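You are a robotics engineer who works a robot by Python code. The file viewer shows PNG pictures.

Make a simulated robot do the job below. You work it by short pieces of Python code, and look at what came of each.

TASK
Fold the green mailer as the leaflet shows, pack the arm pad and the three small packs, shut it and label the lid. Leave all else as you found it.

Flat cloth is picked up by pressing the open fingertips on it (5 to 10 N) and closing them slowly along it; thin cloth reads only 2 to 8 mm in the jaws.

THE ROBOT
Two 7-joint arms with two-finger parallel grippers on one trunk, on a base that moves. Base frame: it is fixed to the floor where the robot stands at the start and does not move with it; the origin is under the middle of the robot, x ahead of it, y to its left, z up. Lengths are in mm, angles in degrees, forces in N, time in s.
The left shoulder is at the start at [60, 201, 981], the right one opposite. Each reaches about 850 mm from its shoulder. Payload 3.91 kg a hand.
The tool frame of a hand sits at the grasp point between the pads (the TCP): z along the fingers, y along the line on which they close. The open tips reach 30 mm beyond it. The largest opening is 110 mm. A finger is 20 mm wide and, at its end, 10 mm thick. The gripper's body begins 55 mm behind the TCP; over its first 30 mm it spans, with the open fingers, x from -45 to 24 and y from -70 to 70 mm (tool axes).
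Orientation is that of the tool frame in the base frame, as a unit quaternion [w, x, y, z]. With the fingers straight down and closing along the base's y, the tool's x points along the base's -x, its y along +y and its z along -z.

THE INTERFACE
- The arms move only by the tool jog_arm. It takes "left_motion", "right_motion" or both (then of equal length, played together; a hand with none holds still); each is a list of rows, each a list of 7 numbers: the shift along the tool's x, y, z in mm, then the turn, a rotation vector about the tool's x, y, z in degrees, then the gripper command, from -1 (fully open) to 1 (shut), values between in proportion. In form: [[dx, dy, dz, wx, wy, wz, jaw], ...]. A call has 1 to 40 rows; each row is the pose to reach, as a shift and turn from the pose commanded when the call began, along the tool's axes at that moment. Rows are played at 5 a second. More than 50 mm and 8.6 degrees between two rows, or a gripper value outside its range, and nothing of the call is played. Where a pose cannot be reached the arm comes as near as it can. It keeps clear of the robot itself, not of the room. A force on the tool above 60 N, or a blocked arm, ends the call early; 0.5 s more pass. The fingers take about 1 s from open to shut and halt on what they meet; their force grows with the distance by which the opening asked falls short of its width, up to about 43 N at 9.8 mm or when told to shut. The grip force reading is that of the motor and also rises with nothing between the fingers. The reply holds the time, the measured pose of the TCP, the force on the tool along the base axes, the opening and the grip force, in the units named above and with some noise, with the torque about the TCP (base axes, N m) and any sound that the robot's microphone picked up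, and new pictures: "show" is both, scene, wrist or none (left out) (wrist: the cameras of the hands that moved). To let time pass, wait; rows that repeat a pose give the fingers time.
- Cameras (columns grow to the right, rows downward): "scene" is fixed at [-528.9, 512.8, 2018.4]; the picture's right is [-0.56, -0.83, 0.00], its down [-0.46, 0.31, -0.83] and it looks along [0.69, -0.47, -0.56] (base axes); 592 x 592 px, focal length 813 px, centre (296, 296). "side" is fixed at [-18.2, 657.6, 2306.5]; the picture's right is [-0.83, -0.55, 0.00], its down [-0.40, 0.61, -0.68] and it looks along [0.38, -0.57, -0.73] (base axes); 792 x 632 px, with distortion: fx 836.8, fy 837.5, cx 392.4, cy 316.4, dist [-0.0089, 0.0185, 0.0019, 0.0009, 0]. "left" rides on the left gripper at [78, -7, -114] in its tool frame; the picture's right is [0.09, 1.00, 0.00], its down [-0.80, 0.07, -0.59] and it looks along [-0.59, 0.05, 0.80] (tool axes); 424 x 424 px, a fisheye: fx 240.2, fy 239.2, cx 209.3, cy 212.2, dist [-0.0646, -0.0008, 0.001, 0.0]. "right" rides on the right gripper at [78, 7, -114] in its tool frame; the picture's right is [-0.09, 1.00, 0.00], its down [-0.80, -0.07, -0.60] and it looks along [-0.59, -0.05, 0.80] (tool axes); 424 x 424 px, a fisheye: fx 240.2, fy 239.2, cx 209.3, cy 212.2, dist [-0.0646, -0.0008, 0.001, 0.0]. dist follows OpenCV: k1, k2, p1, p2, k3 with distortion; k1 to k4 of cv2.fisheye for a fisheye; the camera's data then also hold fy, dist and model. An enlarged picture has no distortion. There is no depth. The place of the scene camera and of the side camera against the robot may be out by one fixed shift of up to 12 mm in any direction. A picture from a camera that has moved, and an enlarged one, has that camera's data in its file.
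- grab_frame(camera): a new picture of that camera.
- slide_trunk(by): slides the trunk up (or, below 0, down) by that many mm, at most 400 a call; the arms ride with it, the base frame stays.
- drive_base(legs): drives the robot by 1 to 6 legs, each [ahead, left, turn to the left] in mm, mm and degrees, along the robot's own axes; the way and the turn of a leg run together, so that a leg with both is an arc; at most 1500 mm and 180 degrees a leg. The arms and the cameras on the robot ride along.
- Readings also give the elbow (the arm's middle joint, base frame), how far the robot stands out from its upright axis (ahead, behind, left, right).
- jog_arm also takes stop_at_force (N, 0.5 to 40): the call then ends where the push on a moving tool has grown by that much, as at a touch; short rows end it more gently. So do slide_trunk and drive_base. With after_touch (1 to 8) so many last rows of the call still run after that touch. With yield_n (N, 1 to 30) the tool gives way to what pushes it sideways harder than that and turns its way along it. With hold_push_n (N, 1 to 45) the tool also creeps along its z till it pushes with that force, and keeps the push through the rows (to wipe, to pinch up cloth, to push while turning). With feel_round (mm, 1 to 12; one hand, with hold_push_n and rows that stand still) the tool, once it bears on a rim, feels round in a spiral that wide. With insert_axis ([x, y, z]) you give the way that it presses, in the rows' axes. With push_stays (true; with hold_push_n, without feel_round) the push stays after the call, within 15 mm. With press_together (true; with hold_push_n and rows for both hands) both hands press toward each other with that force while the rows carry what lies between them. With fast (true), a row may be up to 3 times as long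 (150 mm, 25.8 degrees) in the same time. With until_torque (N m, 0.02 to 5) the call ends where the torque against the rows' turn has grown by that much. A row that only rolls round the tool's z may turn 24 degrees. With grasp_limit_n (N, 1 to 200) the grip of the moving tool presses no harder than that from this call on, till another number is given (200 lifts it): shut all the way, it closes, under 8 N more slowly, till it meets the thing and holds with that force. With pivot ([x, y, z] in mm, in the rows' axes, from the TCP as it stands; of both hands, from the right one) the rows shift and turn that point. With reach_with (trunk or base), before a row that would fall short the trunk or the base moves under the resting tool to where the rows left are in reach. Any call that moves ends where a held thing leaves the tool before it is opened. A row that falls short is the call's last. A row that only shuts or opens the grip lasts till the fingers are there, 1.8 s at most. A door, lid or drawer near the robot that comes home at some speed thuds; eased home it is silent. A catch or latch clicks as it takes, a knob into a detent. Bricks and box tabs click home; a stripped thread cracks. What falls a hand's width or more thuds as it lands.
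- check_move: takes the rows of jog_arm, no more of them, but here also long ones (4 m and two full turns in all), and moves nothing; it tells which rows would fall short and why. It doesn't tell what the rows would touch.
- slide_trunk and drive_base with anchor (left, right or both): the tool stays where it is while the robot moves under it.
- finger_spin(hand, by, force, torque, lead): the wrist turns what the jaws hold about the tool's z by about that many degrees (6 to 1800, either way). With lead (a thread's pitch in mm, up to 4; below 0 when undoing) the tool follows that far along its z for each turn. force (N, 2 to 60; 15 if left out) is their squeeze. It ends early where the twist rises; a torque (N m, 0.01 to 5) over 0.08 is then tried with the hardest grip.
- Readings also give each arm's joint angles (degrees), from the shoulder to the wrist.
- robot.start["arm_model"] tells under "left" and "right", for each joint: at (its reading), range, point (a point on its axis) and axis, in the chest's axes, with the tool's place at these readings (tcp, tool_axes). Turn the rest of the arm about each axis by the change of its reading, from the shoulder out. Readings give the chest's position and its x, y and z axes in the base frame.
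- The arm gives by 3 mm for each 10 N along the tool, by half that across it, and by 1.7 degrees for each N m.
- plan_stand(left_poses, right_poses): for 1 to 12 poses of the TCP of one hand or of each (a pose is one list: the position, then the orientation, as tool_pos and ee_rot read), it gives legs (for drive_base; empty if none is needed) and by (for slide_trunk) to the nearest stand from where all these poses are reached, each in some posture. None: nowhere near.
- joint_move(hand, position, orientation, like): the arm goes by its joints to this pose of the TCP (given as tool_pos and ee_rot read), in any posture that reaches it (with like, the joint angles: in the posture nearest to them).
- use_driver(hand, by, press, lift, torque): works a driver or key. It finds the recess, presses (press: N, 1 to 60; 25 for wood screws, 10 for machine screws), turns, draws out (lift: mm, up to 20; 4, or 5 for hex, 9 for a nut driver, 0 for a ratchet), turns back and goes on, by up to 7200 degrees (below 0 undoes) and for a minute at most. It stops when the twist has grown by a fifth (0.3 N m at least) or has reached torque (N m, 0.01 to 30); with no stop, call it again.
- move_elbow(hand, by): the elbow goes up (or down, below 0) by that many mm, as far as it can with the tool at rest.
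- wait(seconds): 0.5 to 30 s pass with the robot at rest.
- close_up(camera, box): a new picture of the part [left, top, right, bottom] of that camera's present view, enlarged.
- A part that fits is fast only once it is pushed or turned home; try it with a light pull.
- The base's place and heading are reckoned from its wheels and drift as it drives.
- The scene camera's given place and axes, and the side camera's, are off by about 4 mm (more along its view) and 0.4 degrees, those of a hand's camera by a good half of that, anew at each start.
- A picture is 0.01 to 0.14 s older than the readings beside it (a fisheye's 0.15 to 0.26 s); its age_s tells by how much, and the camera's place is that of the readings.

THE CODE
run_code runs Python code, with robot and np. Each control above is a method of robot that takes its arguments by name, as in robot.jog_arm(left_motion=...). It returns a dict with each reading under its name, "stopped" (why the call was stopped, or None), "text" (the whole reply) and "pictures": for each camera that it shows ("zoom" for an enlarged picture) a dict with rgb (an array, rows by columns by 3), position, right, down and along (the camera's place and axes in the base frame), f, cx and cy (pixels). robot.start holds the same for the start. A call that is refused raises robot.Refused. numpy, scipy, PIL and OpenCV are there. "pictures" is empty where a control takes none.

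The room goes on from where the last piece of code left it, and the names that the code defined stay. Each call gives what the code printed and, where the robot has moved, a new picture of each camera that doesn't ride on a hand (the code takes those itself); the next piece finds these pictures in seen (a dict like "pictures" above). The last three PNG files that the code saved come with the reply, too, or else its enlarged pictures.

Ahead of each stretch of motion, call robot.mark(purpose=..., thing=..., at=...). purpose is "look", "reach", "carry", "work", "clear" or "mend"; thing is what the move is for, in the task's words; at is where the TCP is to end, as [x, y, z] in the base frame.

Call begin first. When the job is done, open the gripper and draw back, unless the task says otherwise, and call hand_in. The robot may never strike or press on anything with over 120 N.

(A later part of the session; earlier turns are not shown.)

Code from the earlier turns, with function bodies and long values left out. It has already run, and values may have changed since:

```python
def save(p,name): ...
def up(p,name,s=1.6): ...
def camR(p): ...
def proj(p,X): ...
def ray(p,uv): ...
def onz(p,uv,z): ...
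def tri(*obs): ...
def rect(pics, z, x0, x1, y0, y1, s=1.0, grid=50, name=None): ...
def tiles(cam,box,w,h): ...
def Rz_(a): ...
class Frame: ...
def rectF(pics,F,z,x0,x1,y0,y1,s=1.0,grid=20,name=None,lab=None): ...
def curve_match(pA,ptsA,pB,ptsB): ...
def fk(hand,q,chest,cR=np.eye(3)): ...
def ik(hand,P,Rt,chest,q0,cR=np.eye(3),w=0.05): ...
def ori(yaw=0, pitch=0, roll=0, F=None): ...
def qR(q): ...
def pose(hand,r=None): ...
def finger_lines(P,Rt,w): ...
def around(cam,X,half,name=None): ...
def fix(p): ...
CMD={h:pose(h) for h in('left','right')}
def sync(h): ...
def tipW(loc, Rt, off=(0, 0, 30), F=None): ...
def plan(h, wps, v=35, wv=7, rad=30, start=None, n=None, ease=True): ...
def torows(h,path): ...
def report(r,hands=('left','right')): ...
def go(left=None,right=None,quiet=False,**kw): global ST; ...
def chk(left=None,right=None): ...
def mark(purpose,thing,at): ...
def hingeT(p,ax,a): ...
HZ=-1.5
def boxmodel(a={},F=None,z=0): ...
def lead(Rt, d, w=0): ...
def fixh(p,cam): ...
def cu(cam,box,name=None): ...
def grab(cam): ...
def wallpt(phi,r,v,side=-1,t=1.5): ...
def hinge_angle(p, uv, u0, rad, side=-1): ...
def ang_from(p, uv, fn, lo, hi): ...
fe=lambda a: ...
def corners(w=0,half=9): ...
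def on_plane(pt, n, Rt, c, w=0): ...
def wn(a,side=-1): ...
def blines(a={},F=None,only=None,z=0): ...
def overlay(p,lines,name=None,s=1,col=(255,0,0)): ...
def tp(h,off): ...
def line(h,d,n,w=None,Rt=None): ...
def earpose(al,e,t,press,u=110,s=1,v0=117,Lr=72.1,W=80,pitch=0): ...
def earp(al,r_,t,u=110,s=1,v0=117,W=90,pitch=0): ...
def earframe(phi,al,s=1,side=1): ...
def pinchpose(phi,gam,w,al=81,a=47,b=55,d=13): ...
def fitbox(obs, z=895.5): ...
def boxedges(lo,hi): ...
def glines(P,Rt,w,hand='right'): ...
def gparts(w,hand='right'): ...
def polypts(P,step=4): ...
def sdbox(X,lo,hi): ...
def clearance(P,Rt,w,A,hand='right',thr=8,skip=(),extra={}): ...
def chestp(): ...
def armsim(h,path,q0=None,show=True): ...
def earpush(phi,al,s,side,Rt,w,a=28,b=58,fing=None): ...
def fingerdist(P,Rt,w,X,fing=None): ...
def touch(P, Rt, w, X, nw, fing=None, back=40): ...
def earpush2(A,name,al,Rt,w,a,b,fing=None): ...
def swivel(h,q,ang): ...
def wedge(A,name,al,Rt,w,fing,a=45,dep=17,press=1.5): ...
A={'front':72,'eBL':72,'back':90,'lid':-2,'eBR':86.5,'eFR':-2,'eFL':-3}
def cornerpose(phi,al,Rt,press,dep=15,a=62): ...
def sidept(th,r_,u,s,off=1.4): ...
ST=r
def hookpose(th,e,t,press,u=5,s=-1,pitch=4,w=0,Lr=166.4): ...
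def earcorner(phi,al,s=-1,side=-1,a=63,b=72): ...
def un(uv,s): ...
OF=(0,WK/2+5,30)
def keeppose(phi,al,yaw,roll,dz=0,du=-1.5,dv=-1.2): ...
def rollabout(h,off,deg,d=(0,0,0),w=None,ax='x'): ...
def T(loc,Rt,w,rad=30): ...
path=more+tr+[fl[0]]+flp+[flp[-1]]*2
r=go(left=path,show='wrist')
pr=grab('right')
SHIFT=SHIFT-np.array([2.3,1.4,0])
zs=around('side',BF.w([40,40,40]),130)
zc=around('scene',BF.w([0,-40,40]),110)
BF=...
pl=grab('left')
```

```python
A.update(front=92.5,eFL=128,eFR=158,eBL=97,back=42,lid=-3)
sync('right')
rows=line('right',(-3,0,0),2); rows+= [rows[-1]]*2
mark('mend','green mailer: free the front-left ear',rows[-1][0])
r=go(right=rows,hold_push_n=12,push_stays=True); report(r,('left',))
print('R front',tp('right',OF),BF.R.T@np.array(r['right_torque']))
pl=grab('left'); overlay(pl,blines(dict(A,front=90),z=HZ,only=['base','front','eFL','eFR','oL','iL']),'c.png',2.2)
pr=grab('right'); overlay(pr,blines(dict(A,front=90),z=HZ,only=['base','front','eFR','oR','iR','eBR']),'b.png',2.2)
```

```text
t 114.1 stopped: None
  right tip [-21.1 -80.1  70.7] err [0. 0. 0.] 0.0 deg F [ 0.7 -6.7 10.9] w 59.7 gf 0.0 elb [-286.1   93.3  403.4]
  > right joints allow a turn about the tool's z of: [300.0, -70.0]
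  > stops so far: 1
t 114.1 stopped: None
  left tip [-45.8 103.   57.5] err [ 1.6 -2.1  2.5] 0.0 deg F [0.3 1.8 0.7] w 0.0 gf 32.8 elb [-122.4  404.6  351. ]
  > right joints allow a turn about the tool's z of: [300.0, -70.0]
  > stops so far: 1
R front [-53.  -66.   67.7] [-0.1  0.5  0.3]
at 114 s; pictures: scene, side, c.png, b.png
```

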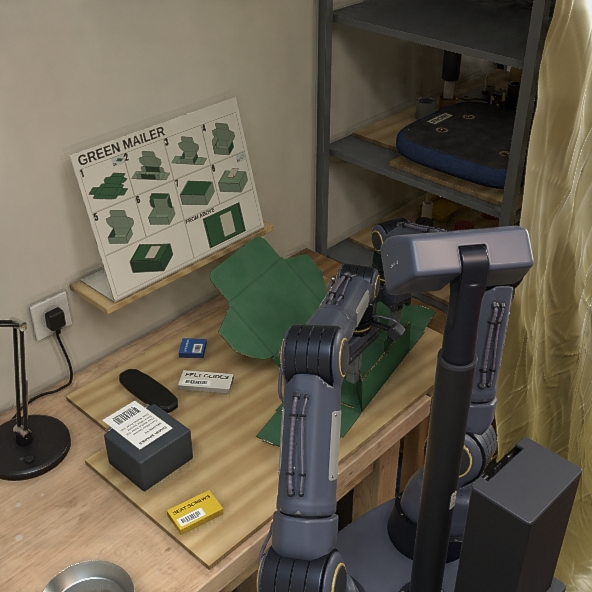

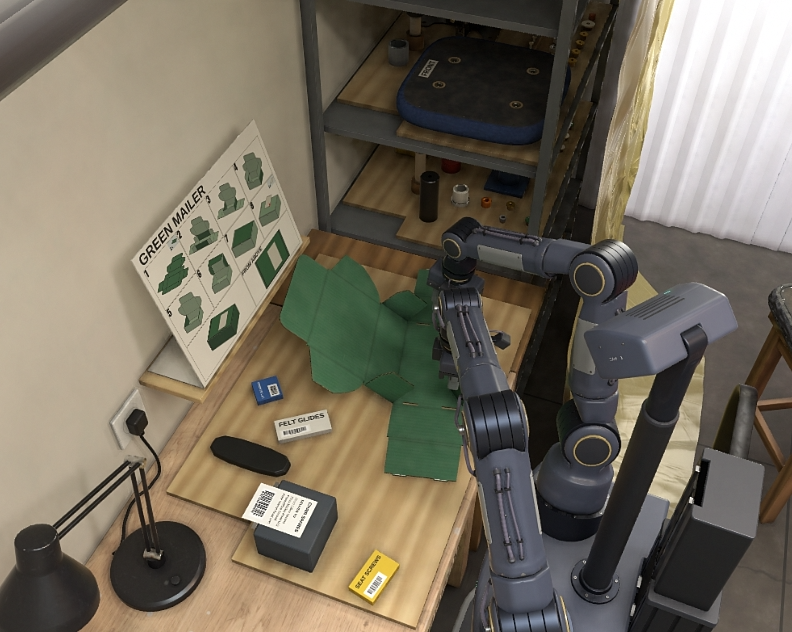

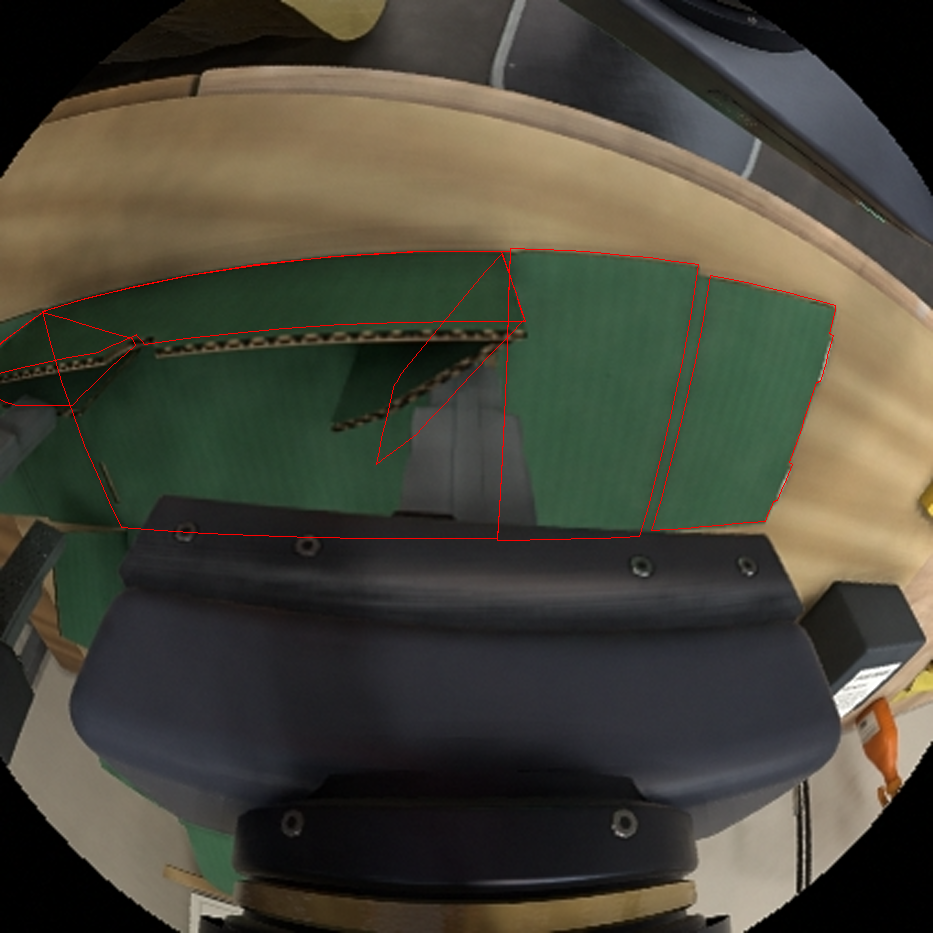

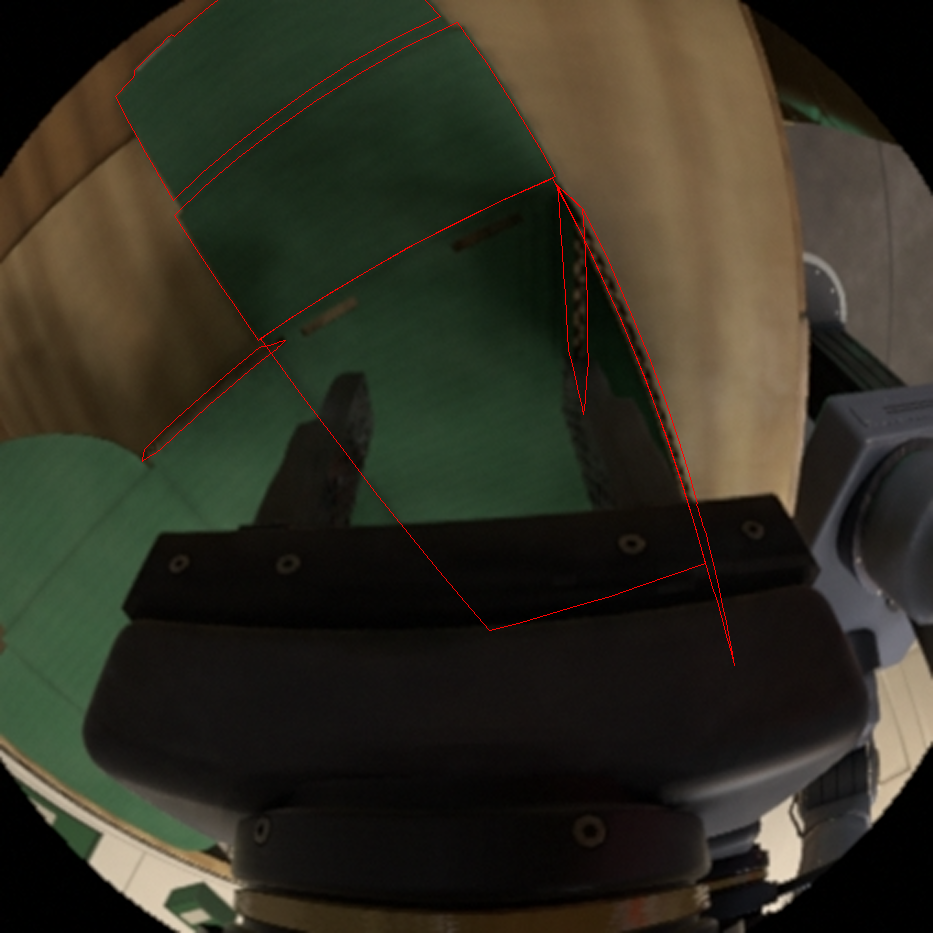

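```python
A.update(front=92.5,eFL=145)
sync('left')
fl=[]
for al,b in [(149,36),(155,44),(161,50),(165,51),(166.5,51)]:
    p=earpush2(A,'eFL',al,ori(-4.5,0,0),0,60,b,None); fl.append(p); print(al,BF.l(p[0]+p[1][:,2]*30))
mark('work','green mailer: front-left ear',fl[-1][0])
r=go(left=fl+[fl[-1]]*3,show='wrist'); report(r,('right',))
pl=fixh(fix(r['pictures']['left']),'left'); A.update(eFL=166)
overlay(pl,blines(A,z=HZ,only=['base','front','eFL','eFR','oL','iL']),'c.png',2.2)
```

```text
149 [-41.5  94.3  57. ]
155 [-41.   83.7  57. ]
161 [-43.4  74.5  57.1]
165 [-46.6  71.5  57.3]
166.5 [-47.7  70.8  57.3]
t 116.4 stopped: None
  left tip [-49.5  73.   57. ] err [-1.8  2.2 -0.3] 0.3 deg F [-0.4 -0.7 -0.7] w 0.0 gf 32.9 elb [-124.8  375.6  329.3]
  > left joints allow a turn about the tool's z of: [260.0, -110.0]
  > stops so far: 1
t 116.4 stopped: None
  right tip [-19.8 -81.   70.1] err [ 1.3 -1.1 -0.6] 0.4 deg F [-0.1 -4.8 12.2] w 59.7 gf 0.1 elb [-289.5   91.5  401.1]
  > left joints allow a turn about the tool's z of: [260.0, -110.0]
  > stops so far: 1
at 117 s; pictures: scene, side, c.png
```

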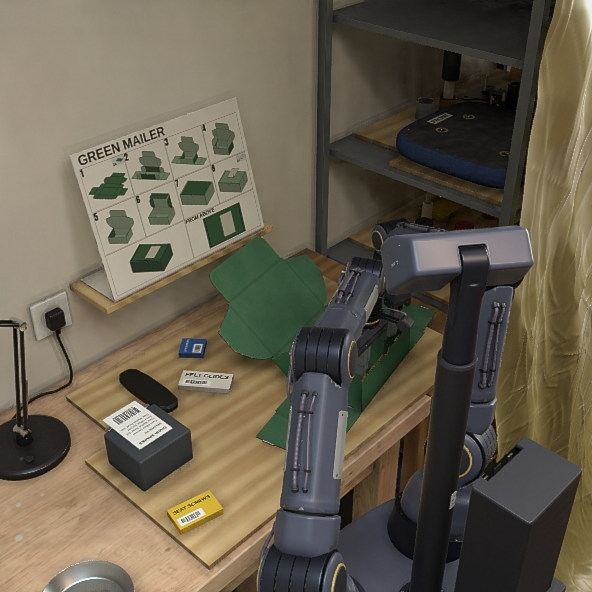

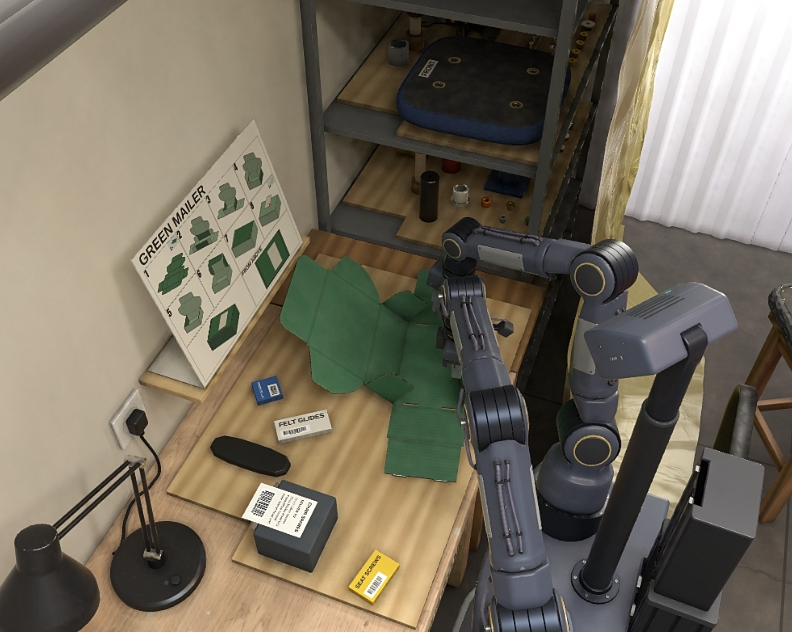

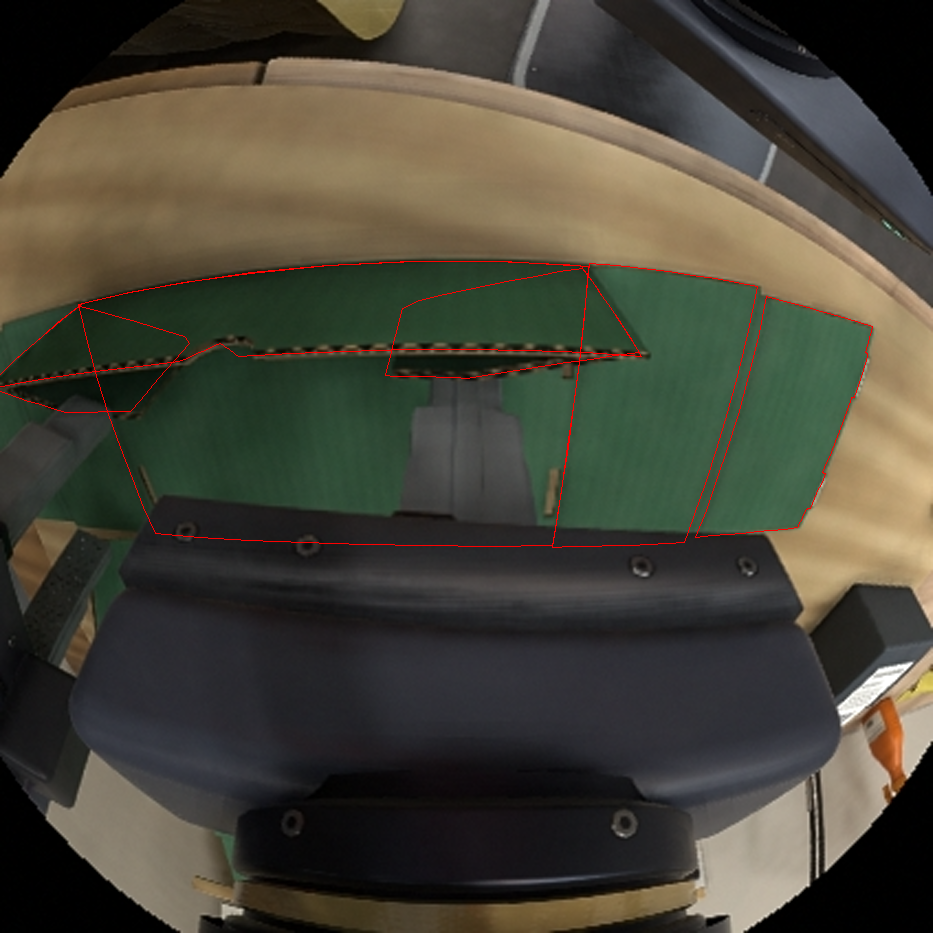

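```python
sync('left')
WL=54; OFL=(0,WL/2+5,30)
c=earcorner(42,96,s=1,side=1,a=75.2,b=47); print(c)
Rk=ori(-90,0,0)
h0=(tipW(c+np.array([0.5,0,8.5]),Rk,OFL),Rk,WL)
tr=plan('left',[T((-28,96,84),ori(-20,0,0),0),T((5,110,116),ori(-45,0,0),25),(h0[0]+np.array([0,0,20.]),ori(-86,0,0),WL,18),h0],v=30,wv=8.2)
for p in tr: print(BF.l(p[0]+p[1][:,2]*30),round(p[2]),clearance(*p,dict(A,eFL=100),'left'))
chk(left=tr)
mark('reach','green mailer: back wall by its left ear',h0[0])
r=go(left=tr,show='wrist'); report(r,('right',))
A.update(eFL=95,front=91.5,eFR=153,eBL=96)
pl=fixh(fix(r['pictures']['left']),'left'); Pl,Rl=pose('left'); FLl=list(finger_lines(Pl,Rl,r['left_width']))
overlay(pl,FLl+blines(A,z=HZ,only=['base','front','eFL','eBL','back']),'c.png',2.2)
zs=around('side',BF.w([30,110,60]),55); overlay(zs,FLl+blines(A,z=HZ,only=['base','front','eFL','eBL','back']),'a.png',1.2)
zc=around('scene',BF.w([30,110,60]),55); overlay(zc,FLl+blines(A,z=HZ,only=['base','front','eFL','eBL','back']),'b.png',1.5)
```

```text
[100.9 112.1  83.6]
[-43.9  79.   64. ] 0 []
[-32.3  90.6  78.2] 0 []
[-21.5  98.1  90. ] 5 []
[-11.6 102.9  99.9] 12 []
[  0.1 106.8 108.2] 20 []
[ 12.3 109.1 112.6] 27 []
[ 22.9 110.3 114.1] 33 []
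[ 34.7 111.  114.2] 38 []
[ 47.1 111.4 113.4] 44 []
[ 58.5 111.7 112.2] 50 []
[ 68.5 112.1 106. ] 54 []
[ 69.4 112.1  92.1] 54 ['eBL:tip+ 5']
12 rows: every row is in reach
t 119.4 stopped: None
  left tip [ 67.7 112.5  93. ] err [-1.6  0.5  0.9] 0.3 deg F [-0.   0.1 -0.1] w 54.0 gf 0.0 elb [-45.2 408.6 317.1]
  > left joints allow a turn about the tool's z of: [160.0, -210.0]
  > stops so far: 1
t 119.4 stopped: None
  right tip [-19.8 -80.9  70.1] err [ 1.3 -1.  -0.6] 0.5 deg F [ 1.4 -5.  12.6] w 59.7 gf 0.0 elb [-289.5   91.5  401.1]
  > left joints allow a turn about the tool's z of: [160.0, -210.0]
  > stops so far: 1
at 119 s; pictures: scene, side, c.png, a.png, b.png
```

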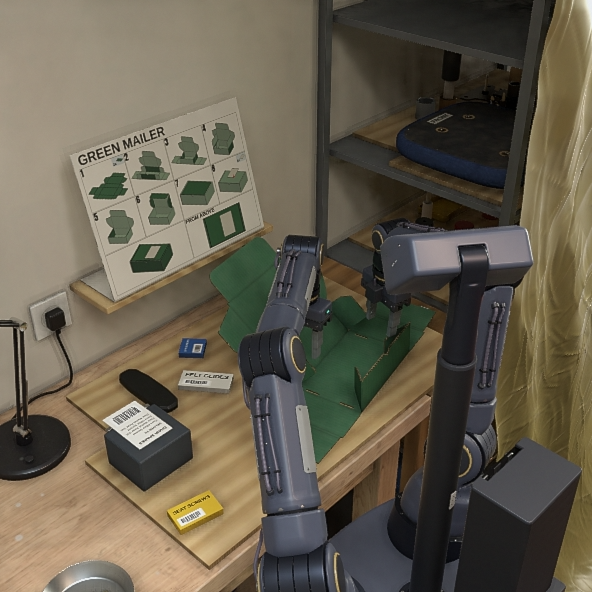

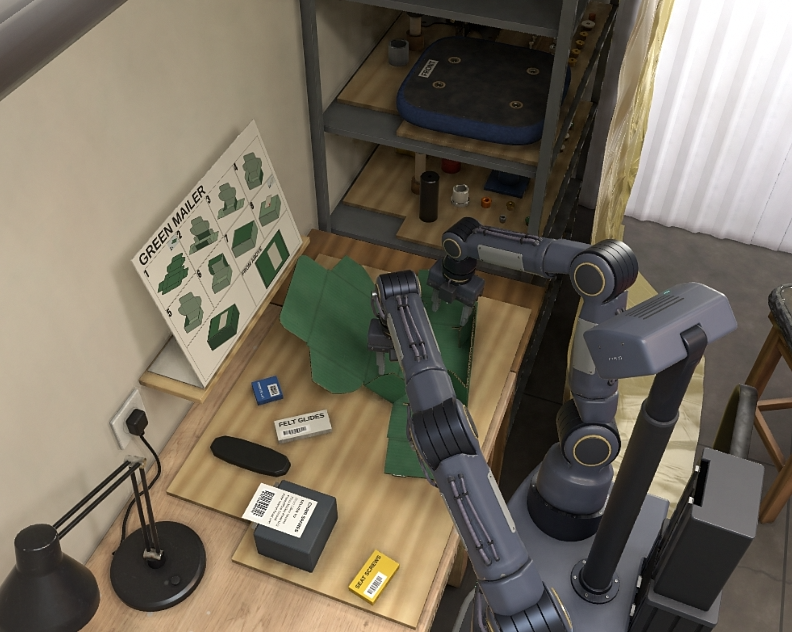

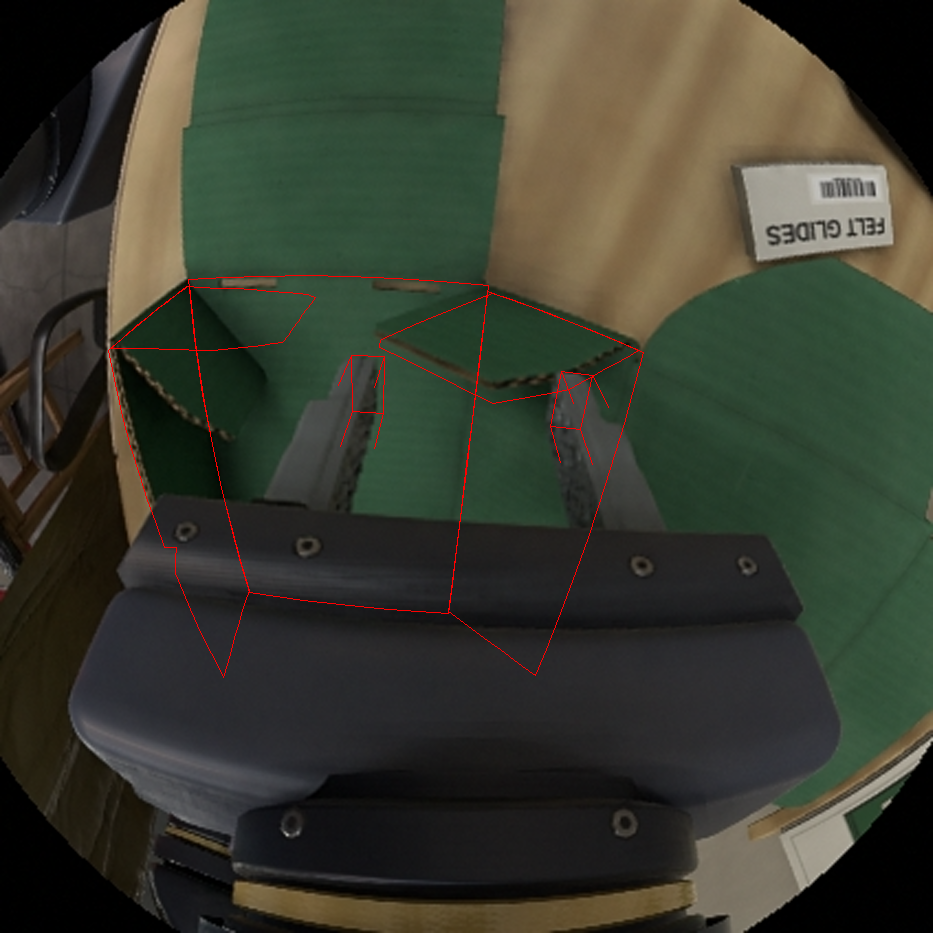

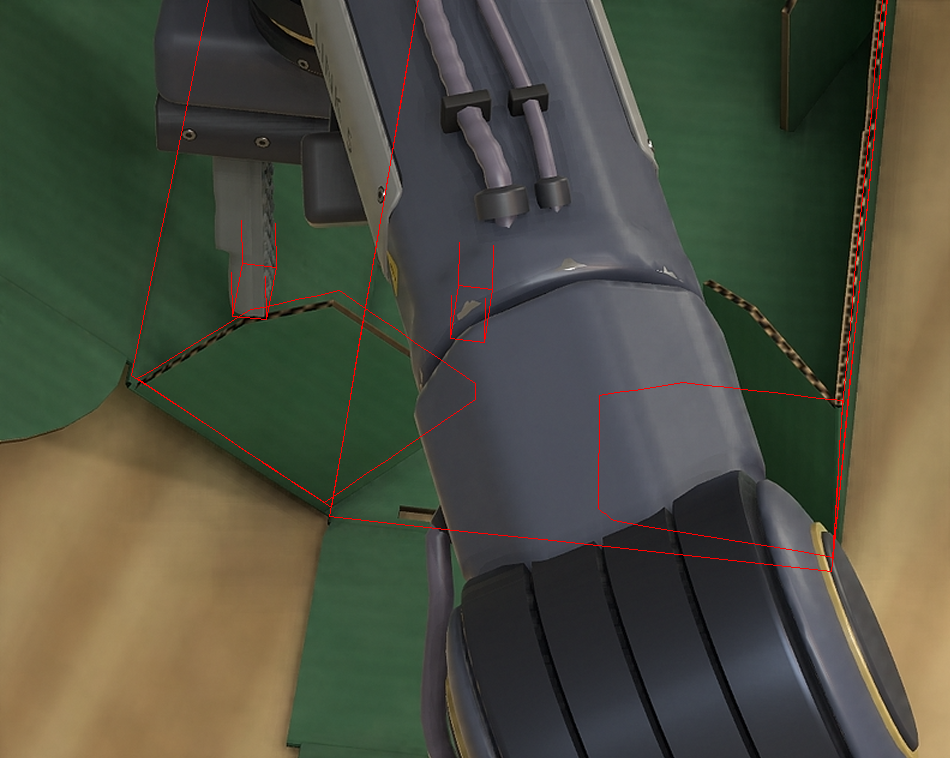

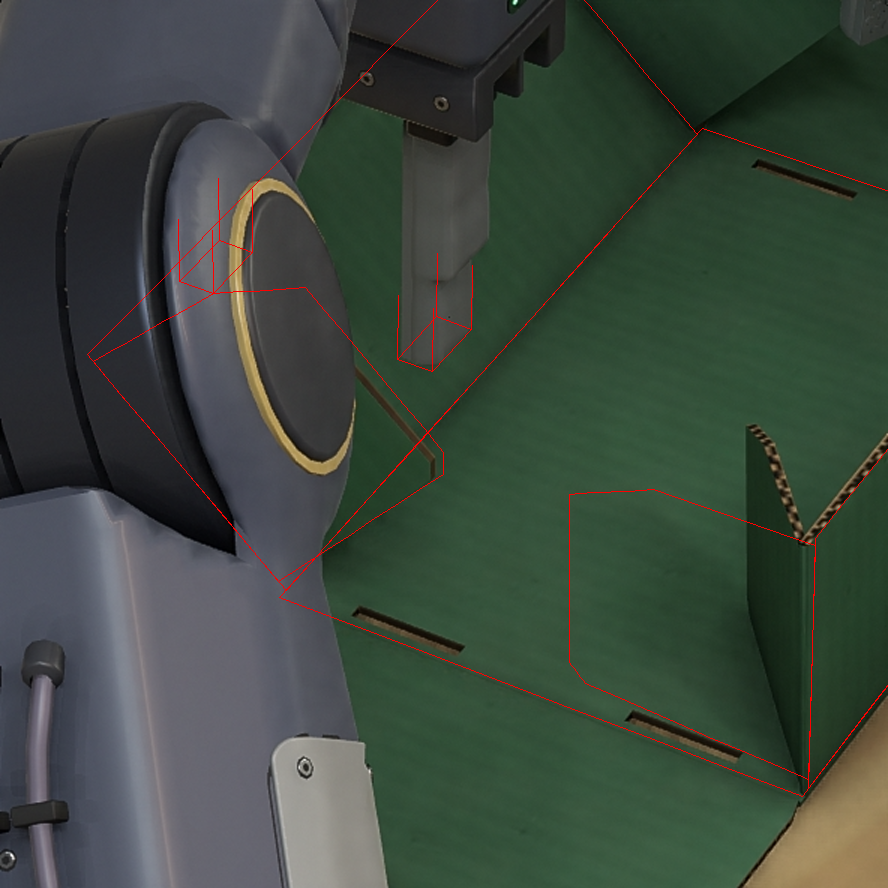

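```python
sync('left')
st=tp('left',OFL); c0=earcorner(42,92,s=1,side=1,a=75.2,b=47); print(st,c0)
def lkeep(s):
    w=54+29*s; c=earcorner(42+47*s,92+48*s**1.3,s=1,side=1,a=75.2,b=47)+np.array([-0.5,-0.8,st[2]-83.6-1.9*min(1,s*2.2)]); Rt=ori(-90,0,1.5*s)
    return (tipW(c,Rt,(0,w/2+5,30)),Rt,w)
S_=[0,0,0,0.06,0.17,0.29,0.41,0.53,0.65,0.77,0.88,0.96,1,1,1]
rows=[lkeep(s) for s in S_]
for p in rows[2:13:2]: print(BF.l(p[0]+p[1]@np.array([0,p[2]/2+5,30])),BF.l(p[0]+p[1]@np.array([0,-p[2]/2-5,30])))
mark('work','green mailer: back wall upright',rows[-1][0]-np.array([0,0,7.5]))
r=go(left=rows,hold_push_n=8,push_stays=True,show='wrist'); report(r,('right',))
def ltips(): w=ST['left_width']; print('L rear',tp('left',(0,w/2+5,30)),'L front',tp('left',(0,-w/2-5,30)),'torque',BF.R.T@np.array(ST['left_torque']))
ltips()
A.update(back=89,eBL=140,eFL=143,front=92.5)
pl=fixh(fix(r['pictures']['left']),'left'); Pl,Rl=pose('left'); FLl=list(finger_lines(Pl,Rl,r['left_width']))
overlay(pl,FLl+blines(A,z=HZ,only=['base','front','eFL','eBL','back']),'c.png',2.2)
zs=around('side',BF.w([0,40,60]),75); overlay(zs,FLl+blines(A,z=HZ),'a.png',1.2)
zc=around('scene',BF.w([0,40,60]),75); overlay(zc,FLl+blines(A,z=HZ),'b.png',1.5)
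```

```text
[ 99.7 112.6  92.9] [100.8 115.4  83.7]
[100.3 114.6  93. ] [ 36.3 114.6  93. ]
[ 88.4 110.6  94.7] [ 19.5 110.6  94.3]
[ 72.5 102.4  93.6] [ -3.3 102.4  92.8]
[59.3 93.1 89.9] [-23.5  93.1  88.5]
[50.2 84.4 84.6] [-39.3  84.4  82.5]
[46.9 80.2 81.6] [-46.1  80.2  79.1]
t 122.6 stopped: None
  left tip [ 2.  81.2 74. ] err [0. 0. 0.] 0.0 deg F [0.9 4.  7.5] w 82.2 gf 0.0 elb [-79.9 384.9 315.9]
  > left joints allow a turn about the tool's z of: [170.0, -200.0]
  > stops so far: 1
t 122.6 stopped: None
  right tip [-19.8 -80.8  70.1] err [ 1.1 -0.9 -0.6] 0.5 deg F [ 0.9 -5.2 11.9] w 59.8 gf 0.1 elb [-286.1   91.1  401. ]
  > left joints allow a turn about the tool's z of: [170.0, -200.0]
  > stops so far: 1
L rear [48.  81.2 75.8] L front [-44.1  81.3  72.2] torque [ 0.2 -0.2  0. ]
at 123 s; pictures: scene, side, c.png, a.png, b.png
```

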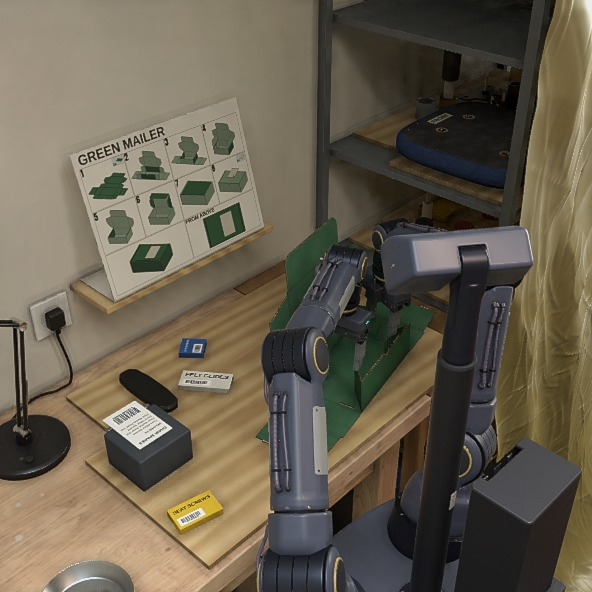

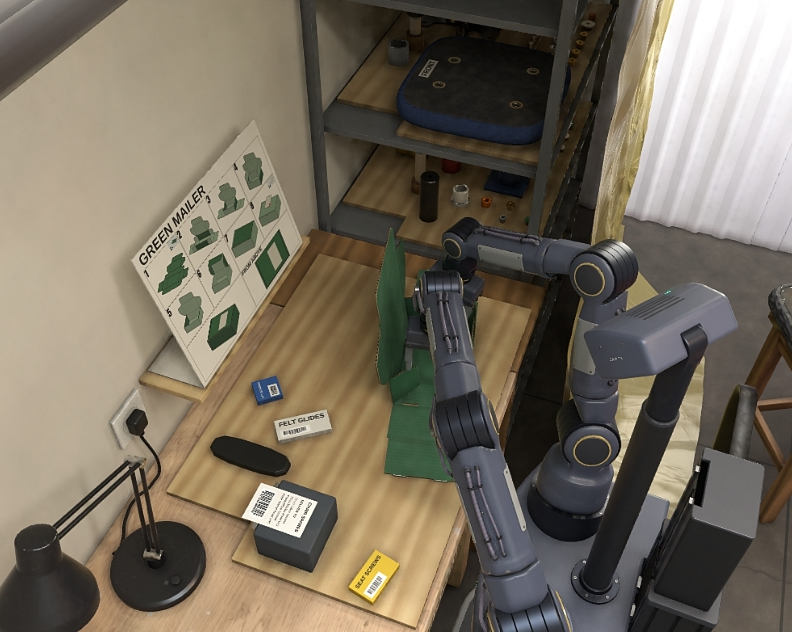

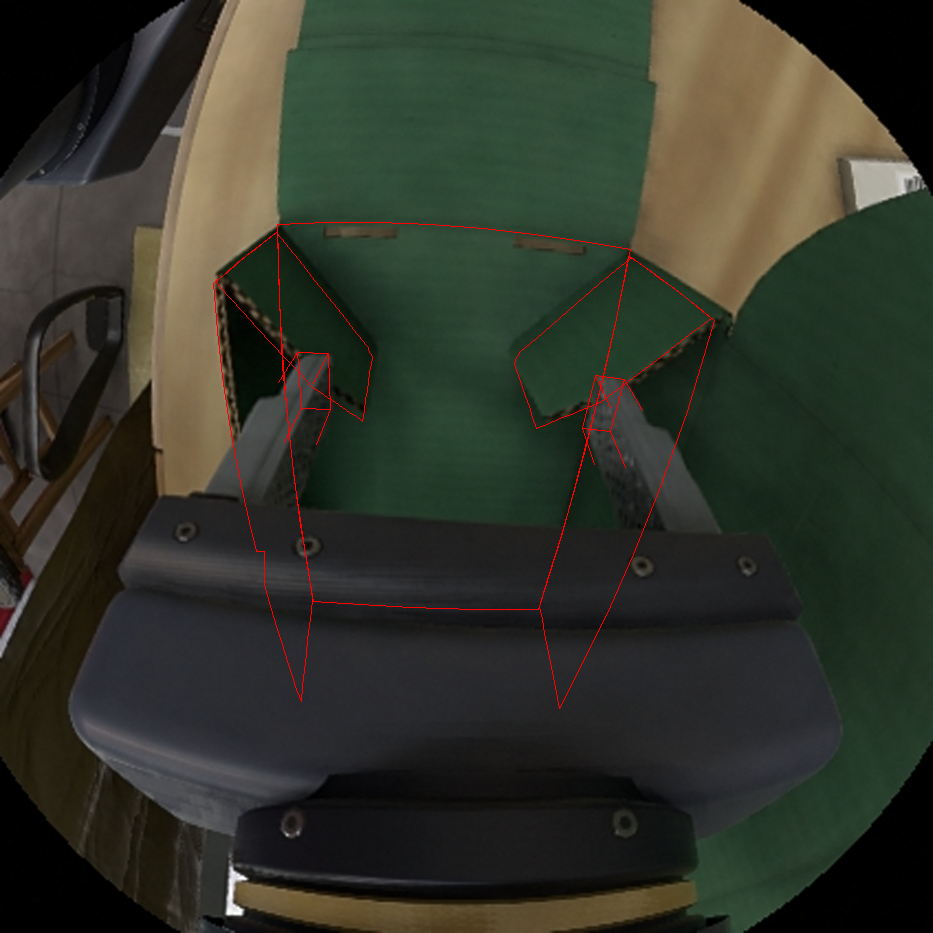

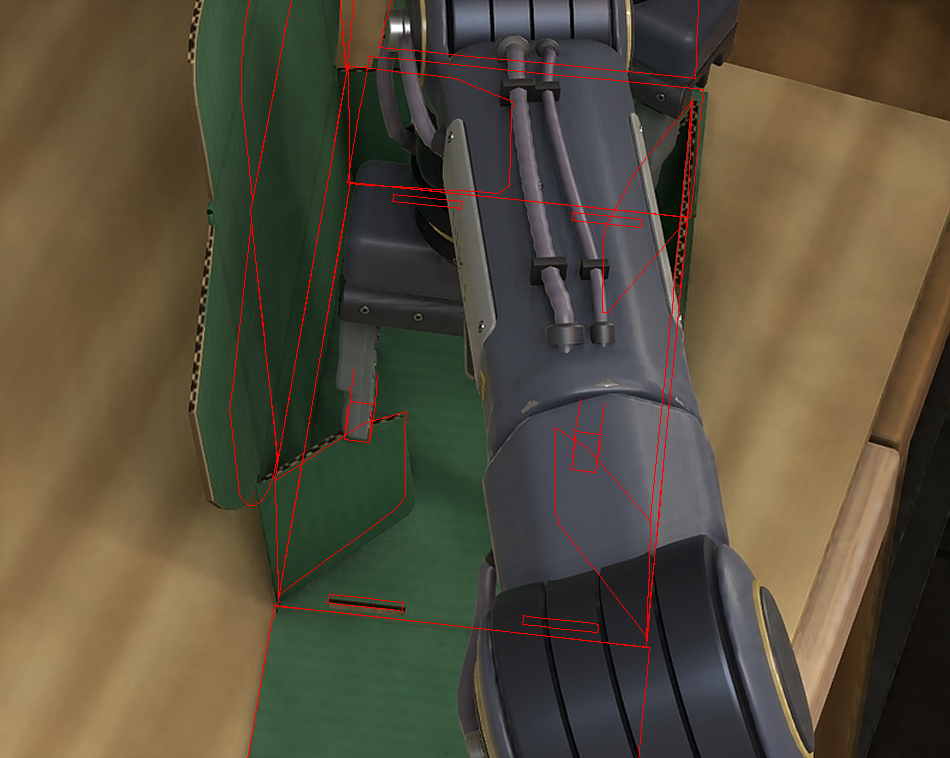

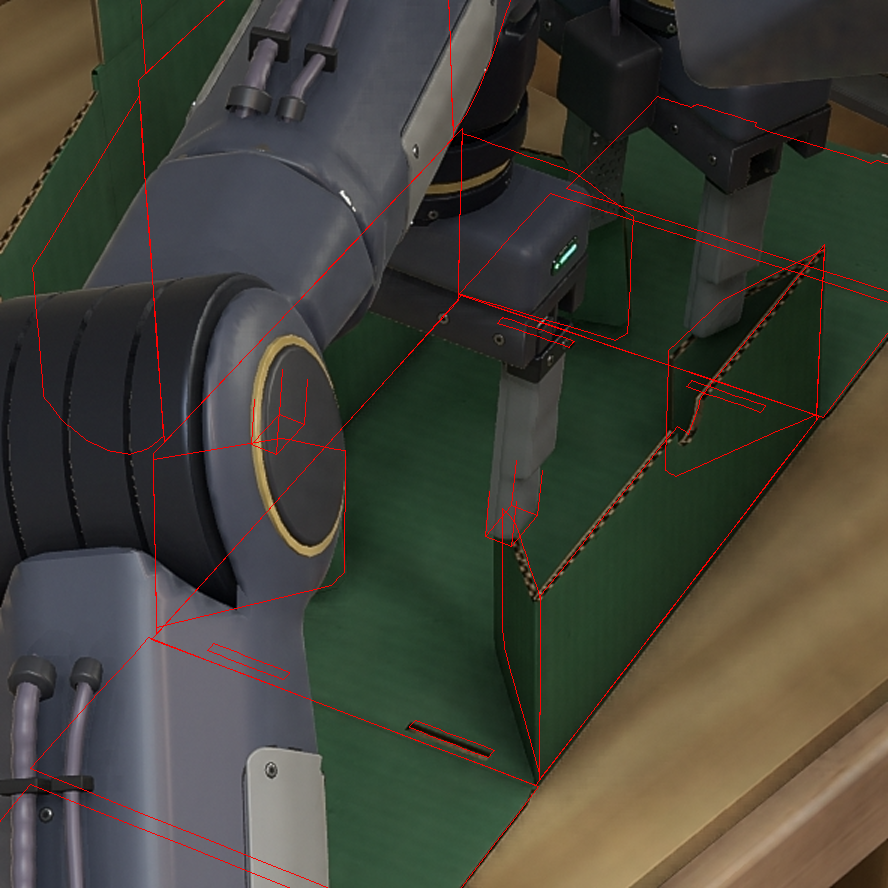

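```python
sync('left'); sync('right')
rows=[(CMD['left'][0],CMD['left'][1],83)]*3
mark('work','green mailer: hold it by the left ears',rows[-1][0])
r=go(left=rows,hold_push_n=16,push_stays=True); ltips()
wl=ST['left_width']; Ff=(r['left_force'][2]+(BF.R.T@np.array(r['left_torque']))[1]/0.046)/2; print('front finger load',Ff)
if Ff>3.5:
    P_,R_=CMD['right']
    rows=[(P_+BF.R@np.array([0,-2.,7]),R_,60),(P_+BF.R@np.array([3,-3.,17]),R_,60)]
    mark('clear','green mailer: front-right ear',rows[-1][0])
    r=go(right=rows,show='wrist'); report(r,('left',)); ltips()
pl=grab('left'); Pl,Rl=pose('left'); FLl=list(finger_lines(Pl,Rl,ST['left_width']))
A.update(back=85,eBL=135)
overlay(pl,FLl+blines(A,z=HZ,only=['base','front','eFL','eBL','back']),'c.png',2.2)
pr=grab('right'); overlay(pr,blines(A,z=HZ,only=['base','front','eFR','oR','iR','eBR','back']),'b.png',2.2)
```

```text
t 123.4 stopped: None
  left tip [ 1.7 81.5 73.6] err [0. 0. 0.] 0.0 deg F [ 1.1  2.  15.9] w 81.9 gf 0.0 elb [-79.9 384.9 315.9]
  > left joints allow a turn about the tool's z of: [170.0, -200.0]
  > stops so far: 1
L rear [47.6 81.4 75.4] L front [-44.2  81.6  71.9] torque [ 0.2 -0.1 -0. ]
front finger load 7.0078834966928065
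t 124.4 stopped: None
  right tip [-19.  -80.4  79.8] err [-2.4  3.5 -7.3] 0.7 deg F [ 0.4  0.1 -6.2] w 59.9 gf 0.3 elb [-291.    95.1  405.8]
  > right joints allow a turn about the tool's z of: [310.0, -70.0]
  > stops so far: 1
t 124.4 stopped: None
  left tip [-0.2 82.  76.3] err [-1.4  0.5  2.7] 0.9 deg F [-1.1  4.9 17.6] w 82.3 gf 0.8 elb [-74.  384.5 316. ]
  > right joints allow a turn about the tool's z of: [310.0, -70.0]
  > stops so far: 1
L rear [45.9 81.9 77.4] L front [-46.4  82.2  75.3] torque [0.2 0.2 0. ]
at 124 s; pictures: scene, side, c.png, b.png
```

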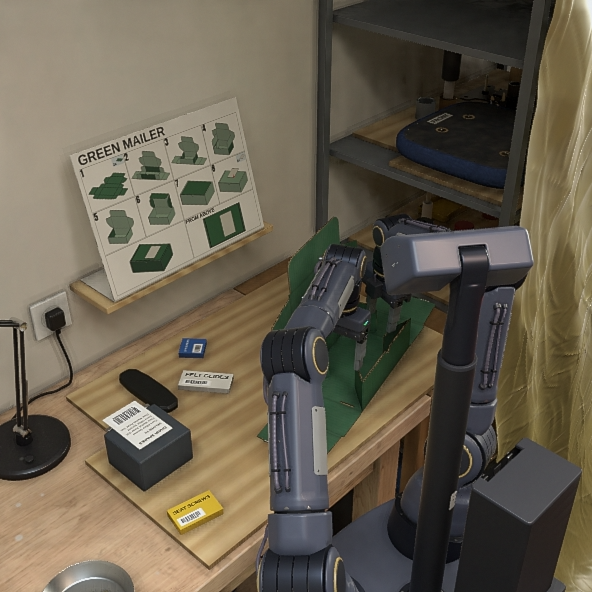

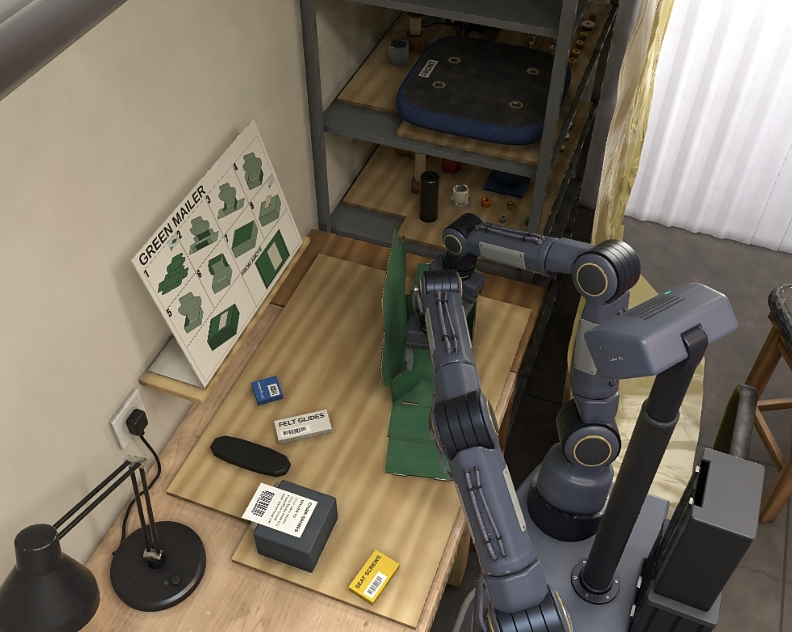

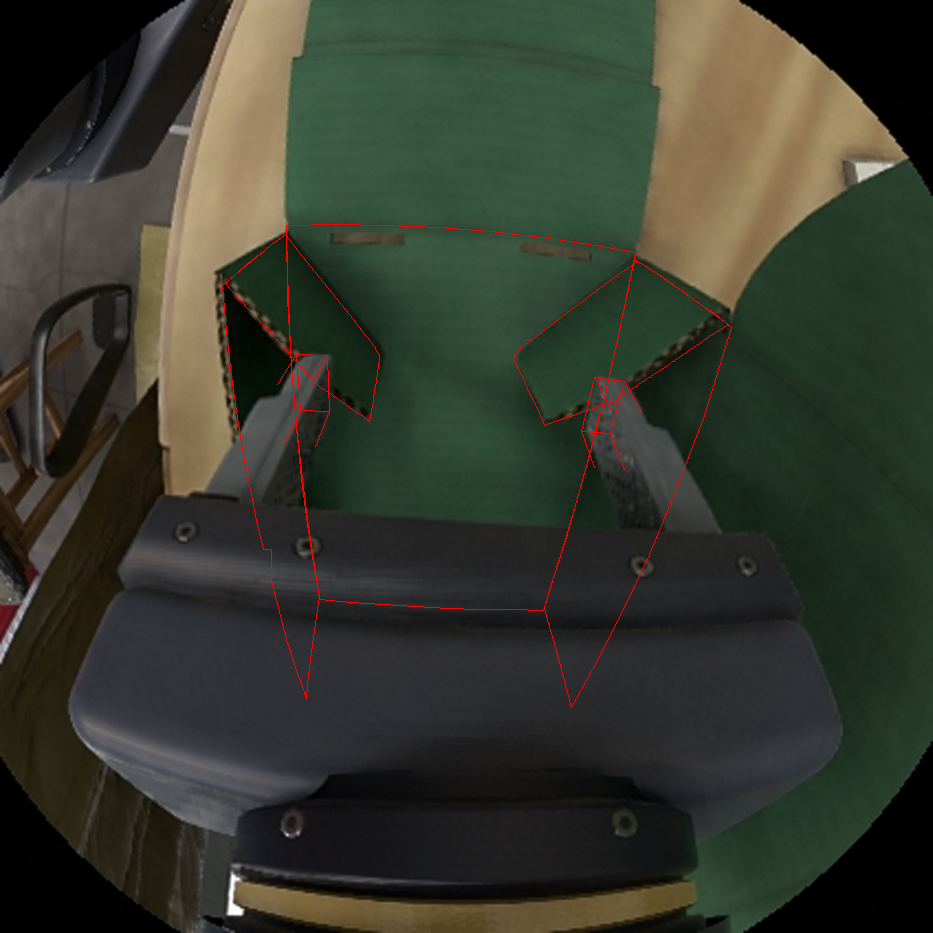

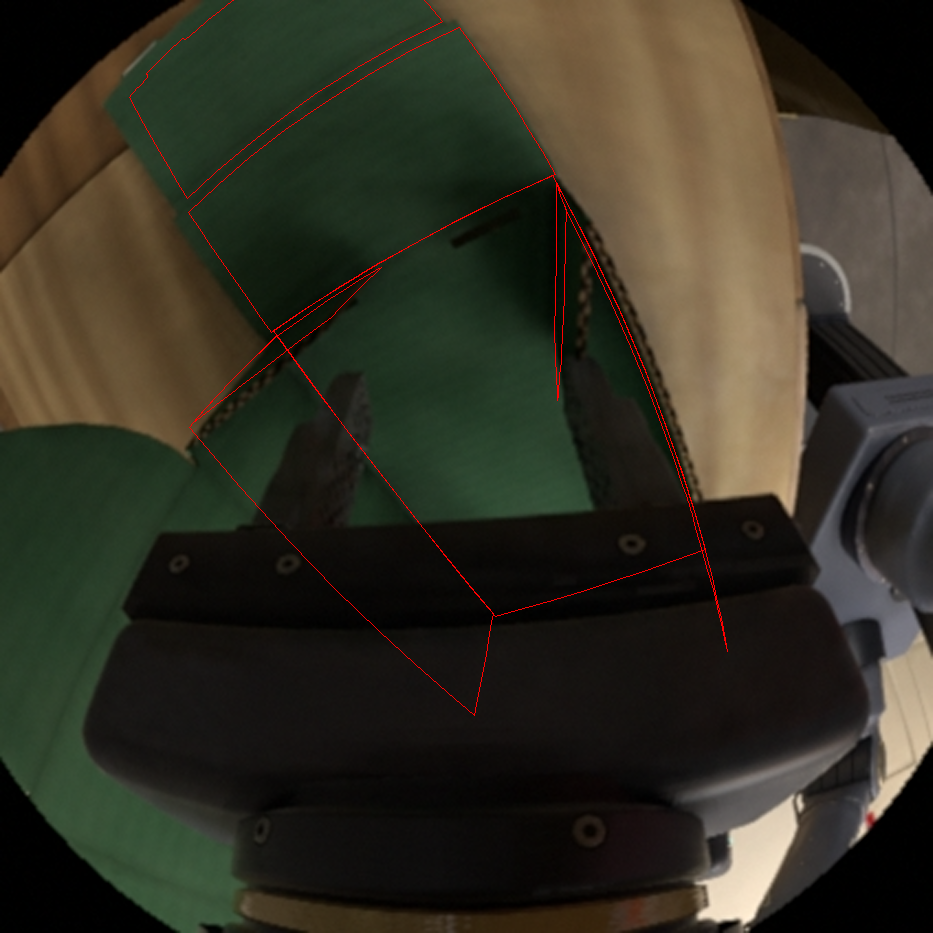

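```python
X=BF.w(tp('right',OF)); Pr,Rr=pose('right')
z=around('scene',X,18,'a.png'); z=cu('right',[225,110,325,210],'b.png'); z=around('left',X,40,'c.png')
print(tp('right',OF),BF.R.T@np.array(ST['right_force']),BF.R.T@np.array(ST['right_torque']),ST.get('right_mean force'))
```

```text
[-50.7 -66.   76.4] [ 0.4  0.1 -6.2] [-0.2 -0.  -0. ] None
at 124 s; pictures: a.png, b.png, c.png
```

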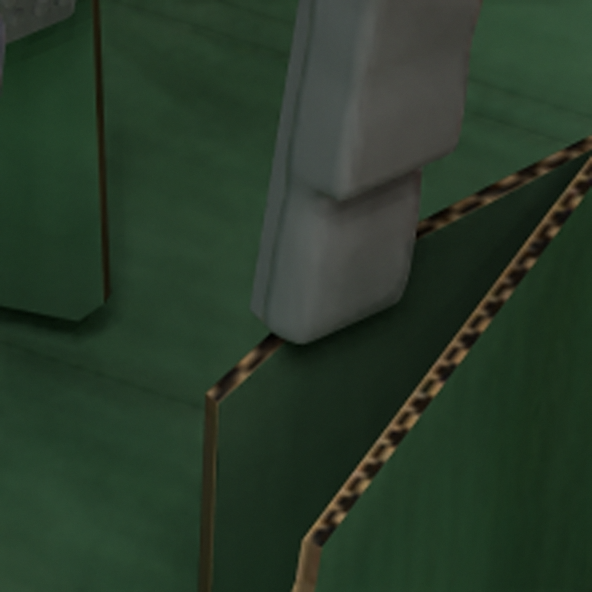

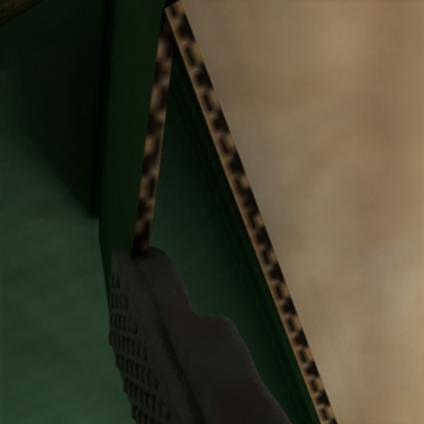

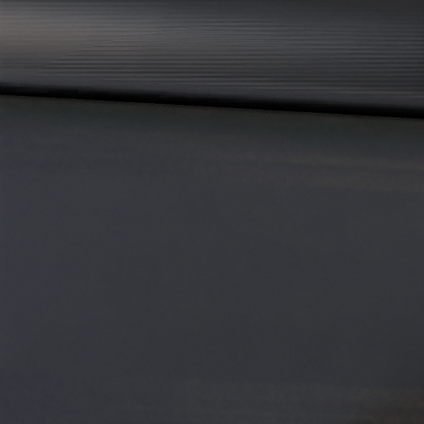

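```python
sync('left')
rows=[(CMD['left'][0],CMD['left'][1],83)]*2
mark('mend','green mailer: hold it while the right finger is freed',rows[-1][0])
r=go(left=rows,hold_push_n=28,push_stays=True); ltips(); report(r,('right',))
OW=(0,33,28)
t=rollabout('right',OW,8,ax='y'); print('lean of wrist',BF.R.T@(-(t[1][:,2]-CMD['right'][1][:,2])*100))
sg=1 if (BF.R.T@(-(t[1][:,2]-CMD['right'][1][:,2])))[1]<0 else -1
rows=[rollabout('right',OW,sg*a,ax='y') for a in (8,16,8,0)]
chk(right=rows); armsim('right',rows)
```

```text
t 124.9 stopped: None
  left tip [-0.2 82.  76.1] err [0. 0. 0.] 0.0 deg F [-0.7  5.2 26.7] w 81.9 gf 0.0 elb [-73.9 385.5 315. ]
  > left joints allow a turn about the tool's z of: [170.0, -200.0]
  > stops so far: 1
L rear [45.8 81.8 77.1] L front [-46.1  82.2  75.1] torque [ 0.3  0.3 -0.1]
t 124.9 stopped: None
  right tip [-18.6 -80.3  80.2] err [-2.2  3.6 -7. ] 0.8 deg F [ 0.9 -1.2 -8.2] w 59.9 gf 0.1 elb [-291.    95.1  405.8]
  > left joints allow a turn about the tool's z of: [170.0, -200.0]
  > stops so far: 1
lean of wrist [ 5.8 12.7 -1. ]
4 rows: every row is in reach
max err 0.0 tarp axis dist min 120 end q [-16.1   9.5 -38.6  90.8 -12.5  69.5 -99.8] elbow [-285.4   92.2  404.5]
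at 125 s; pictures: scene, side
```

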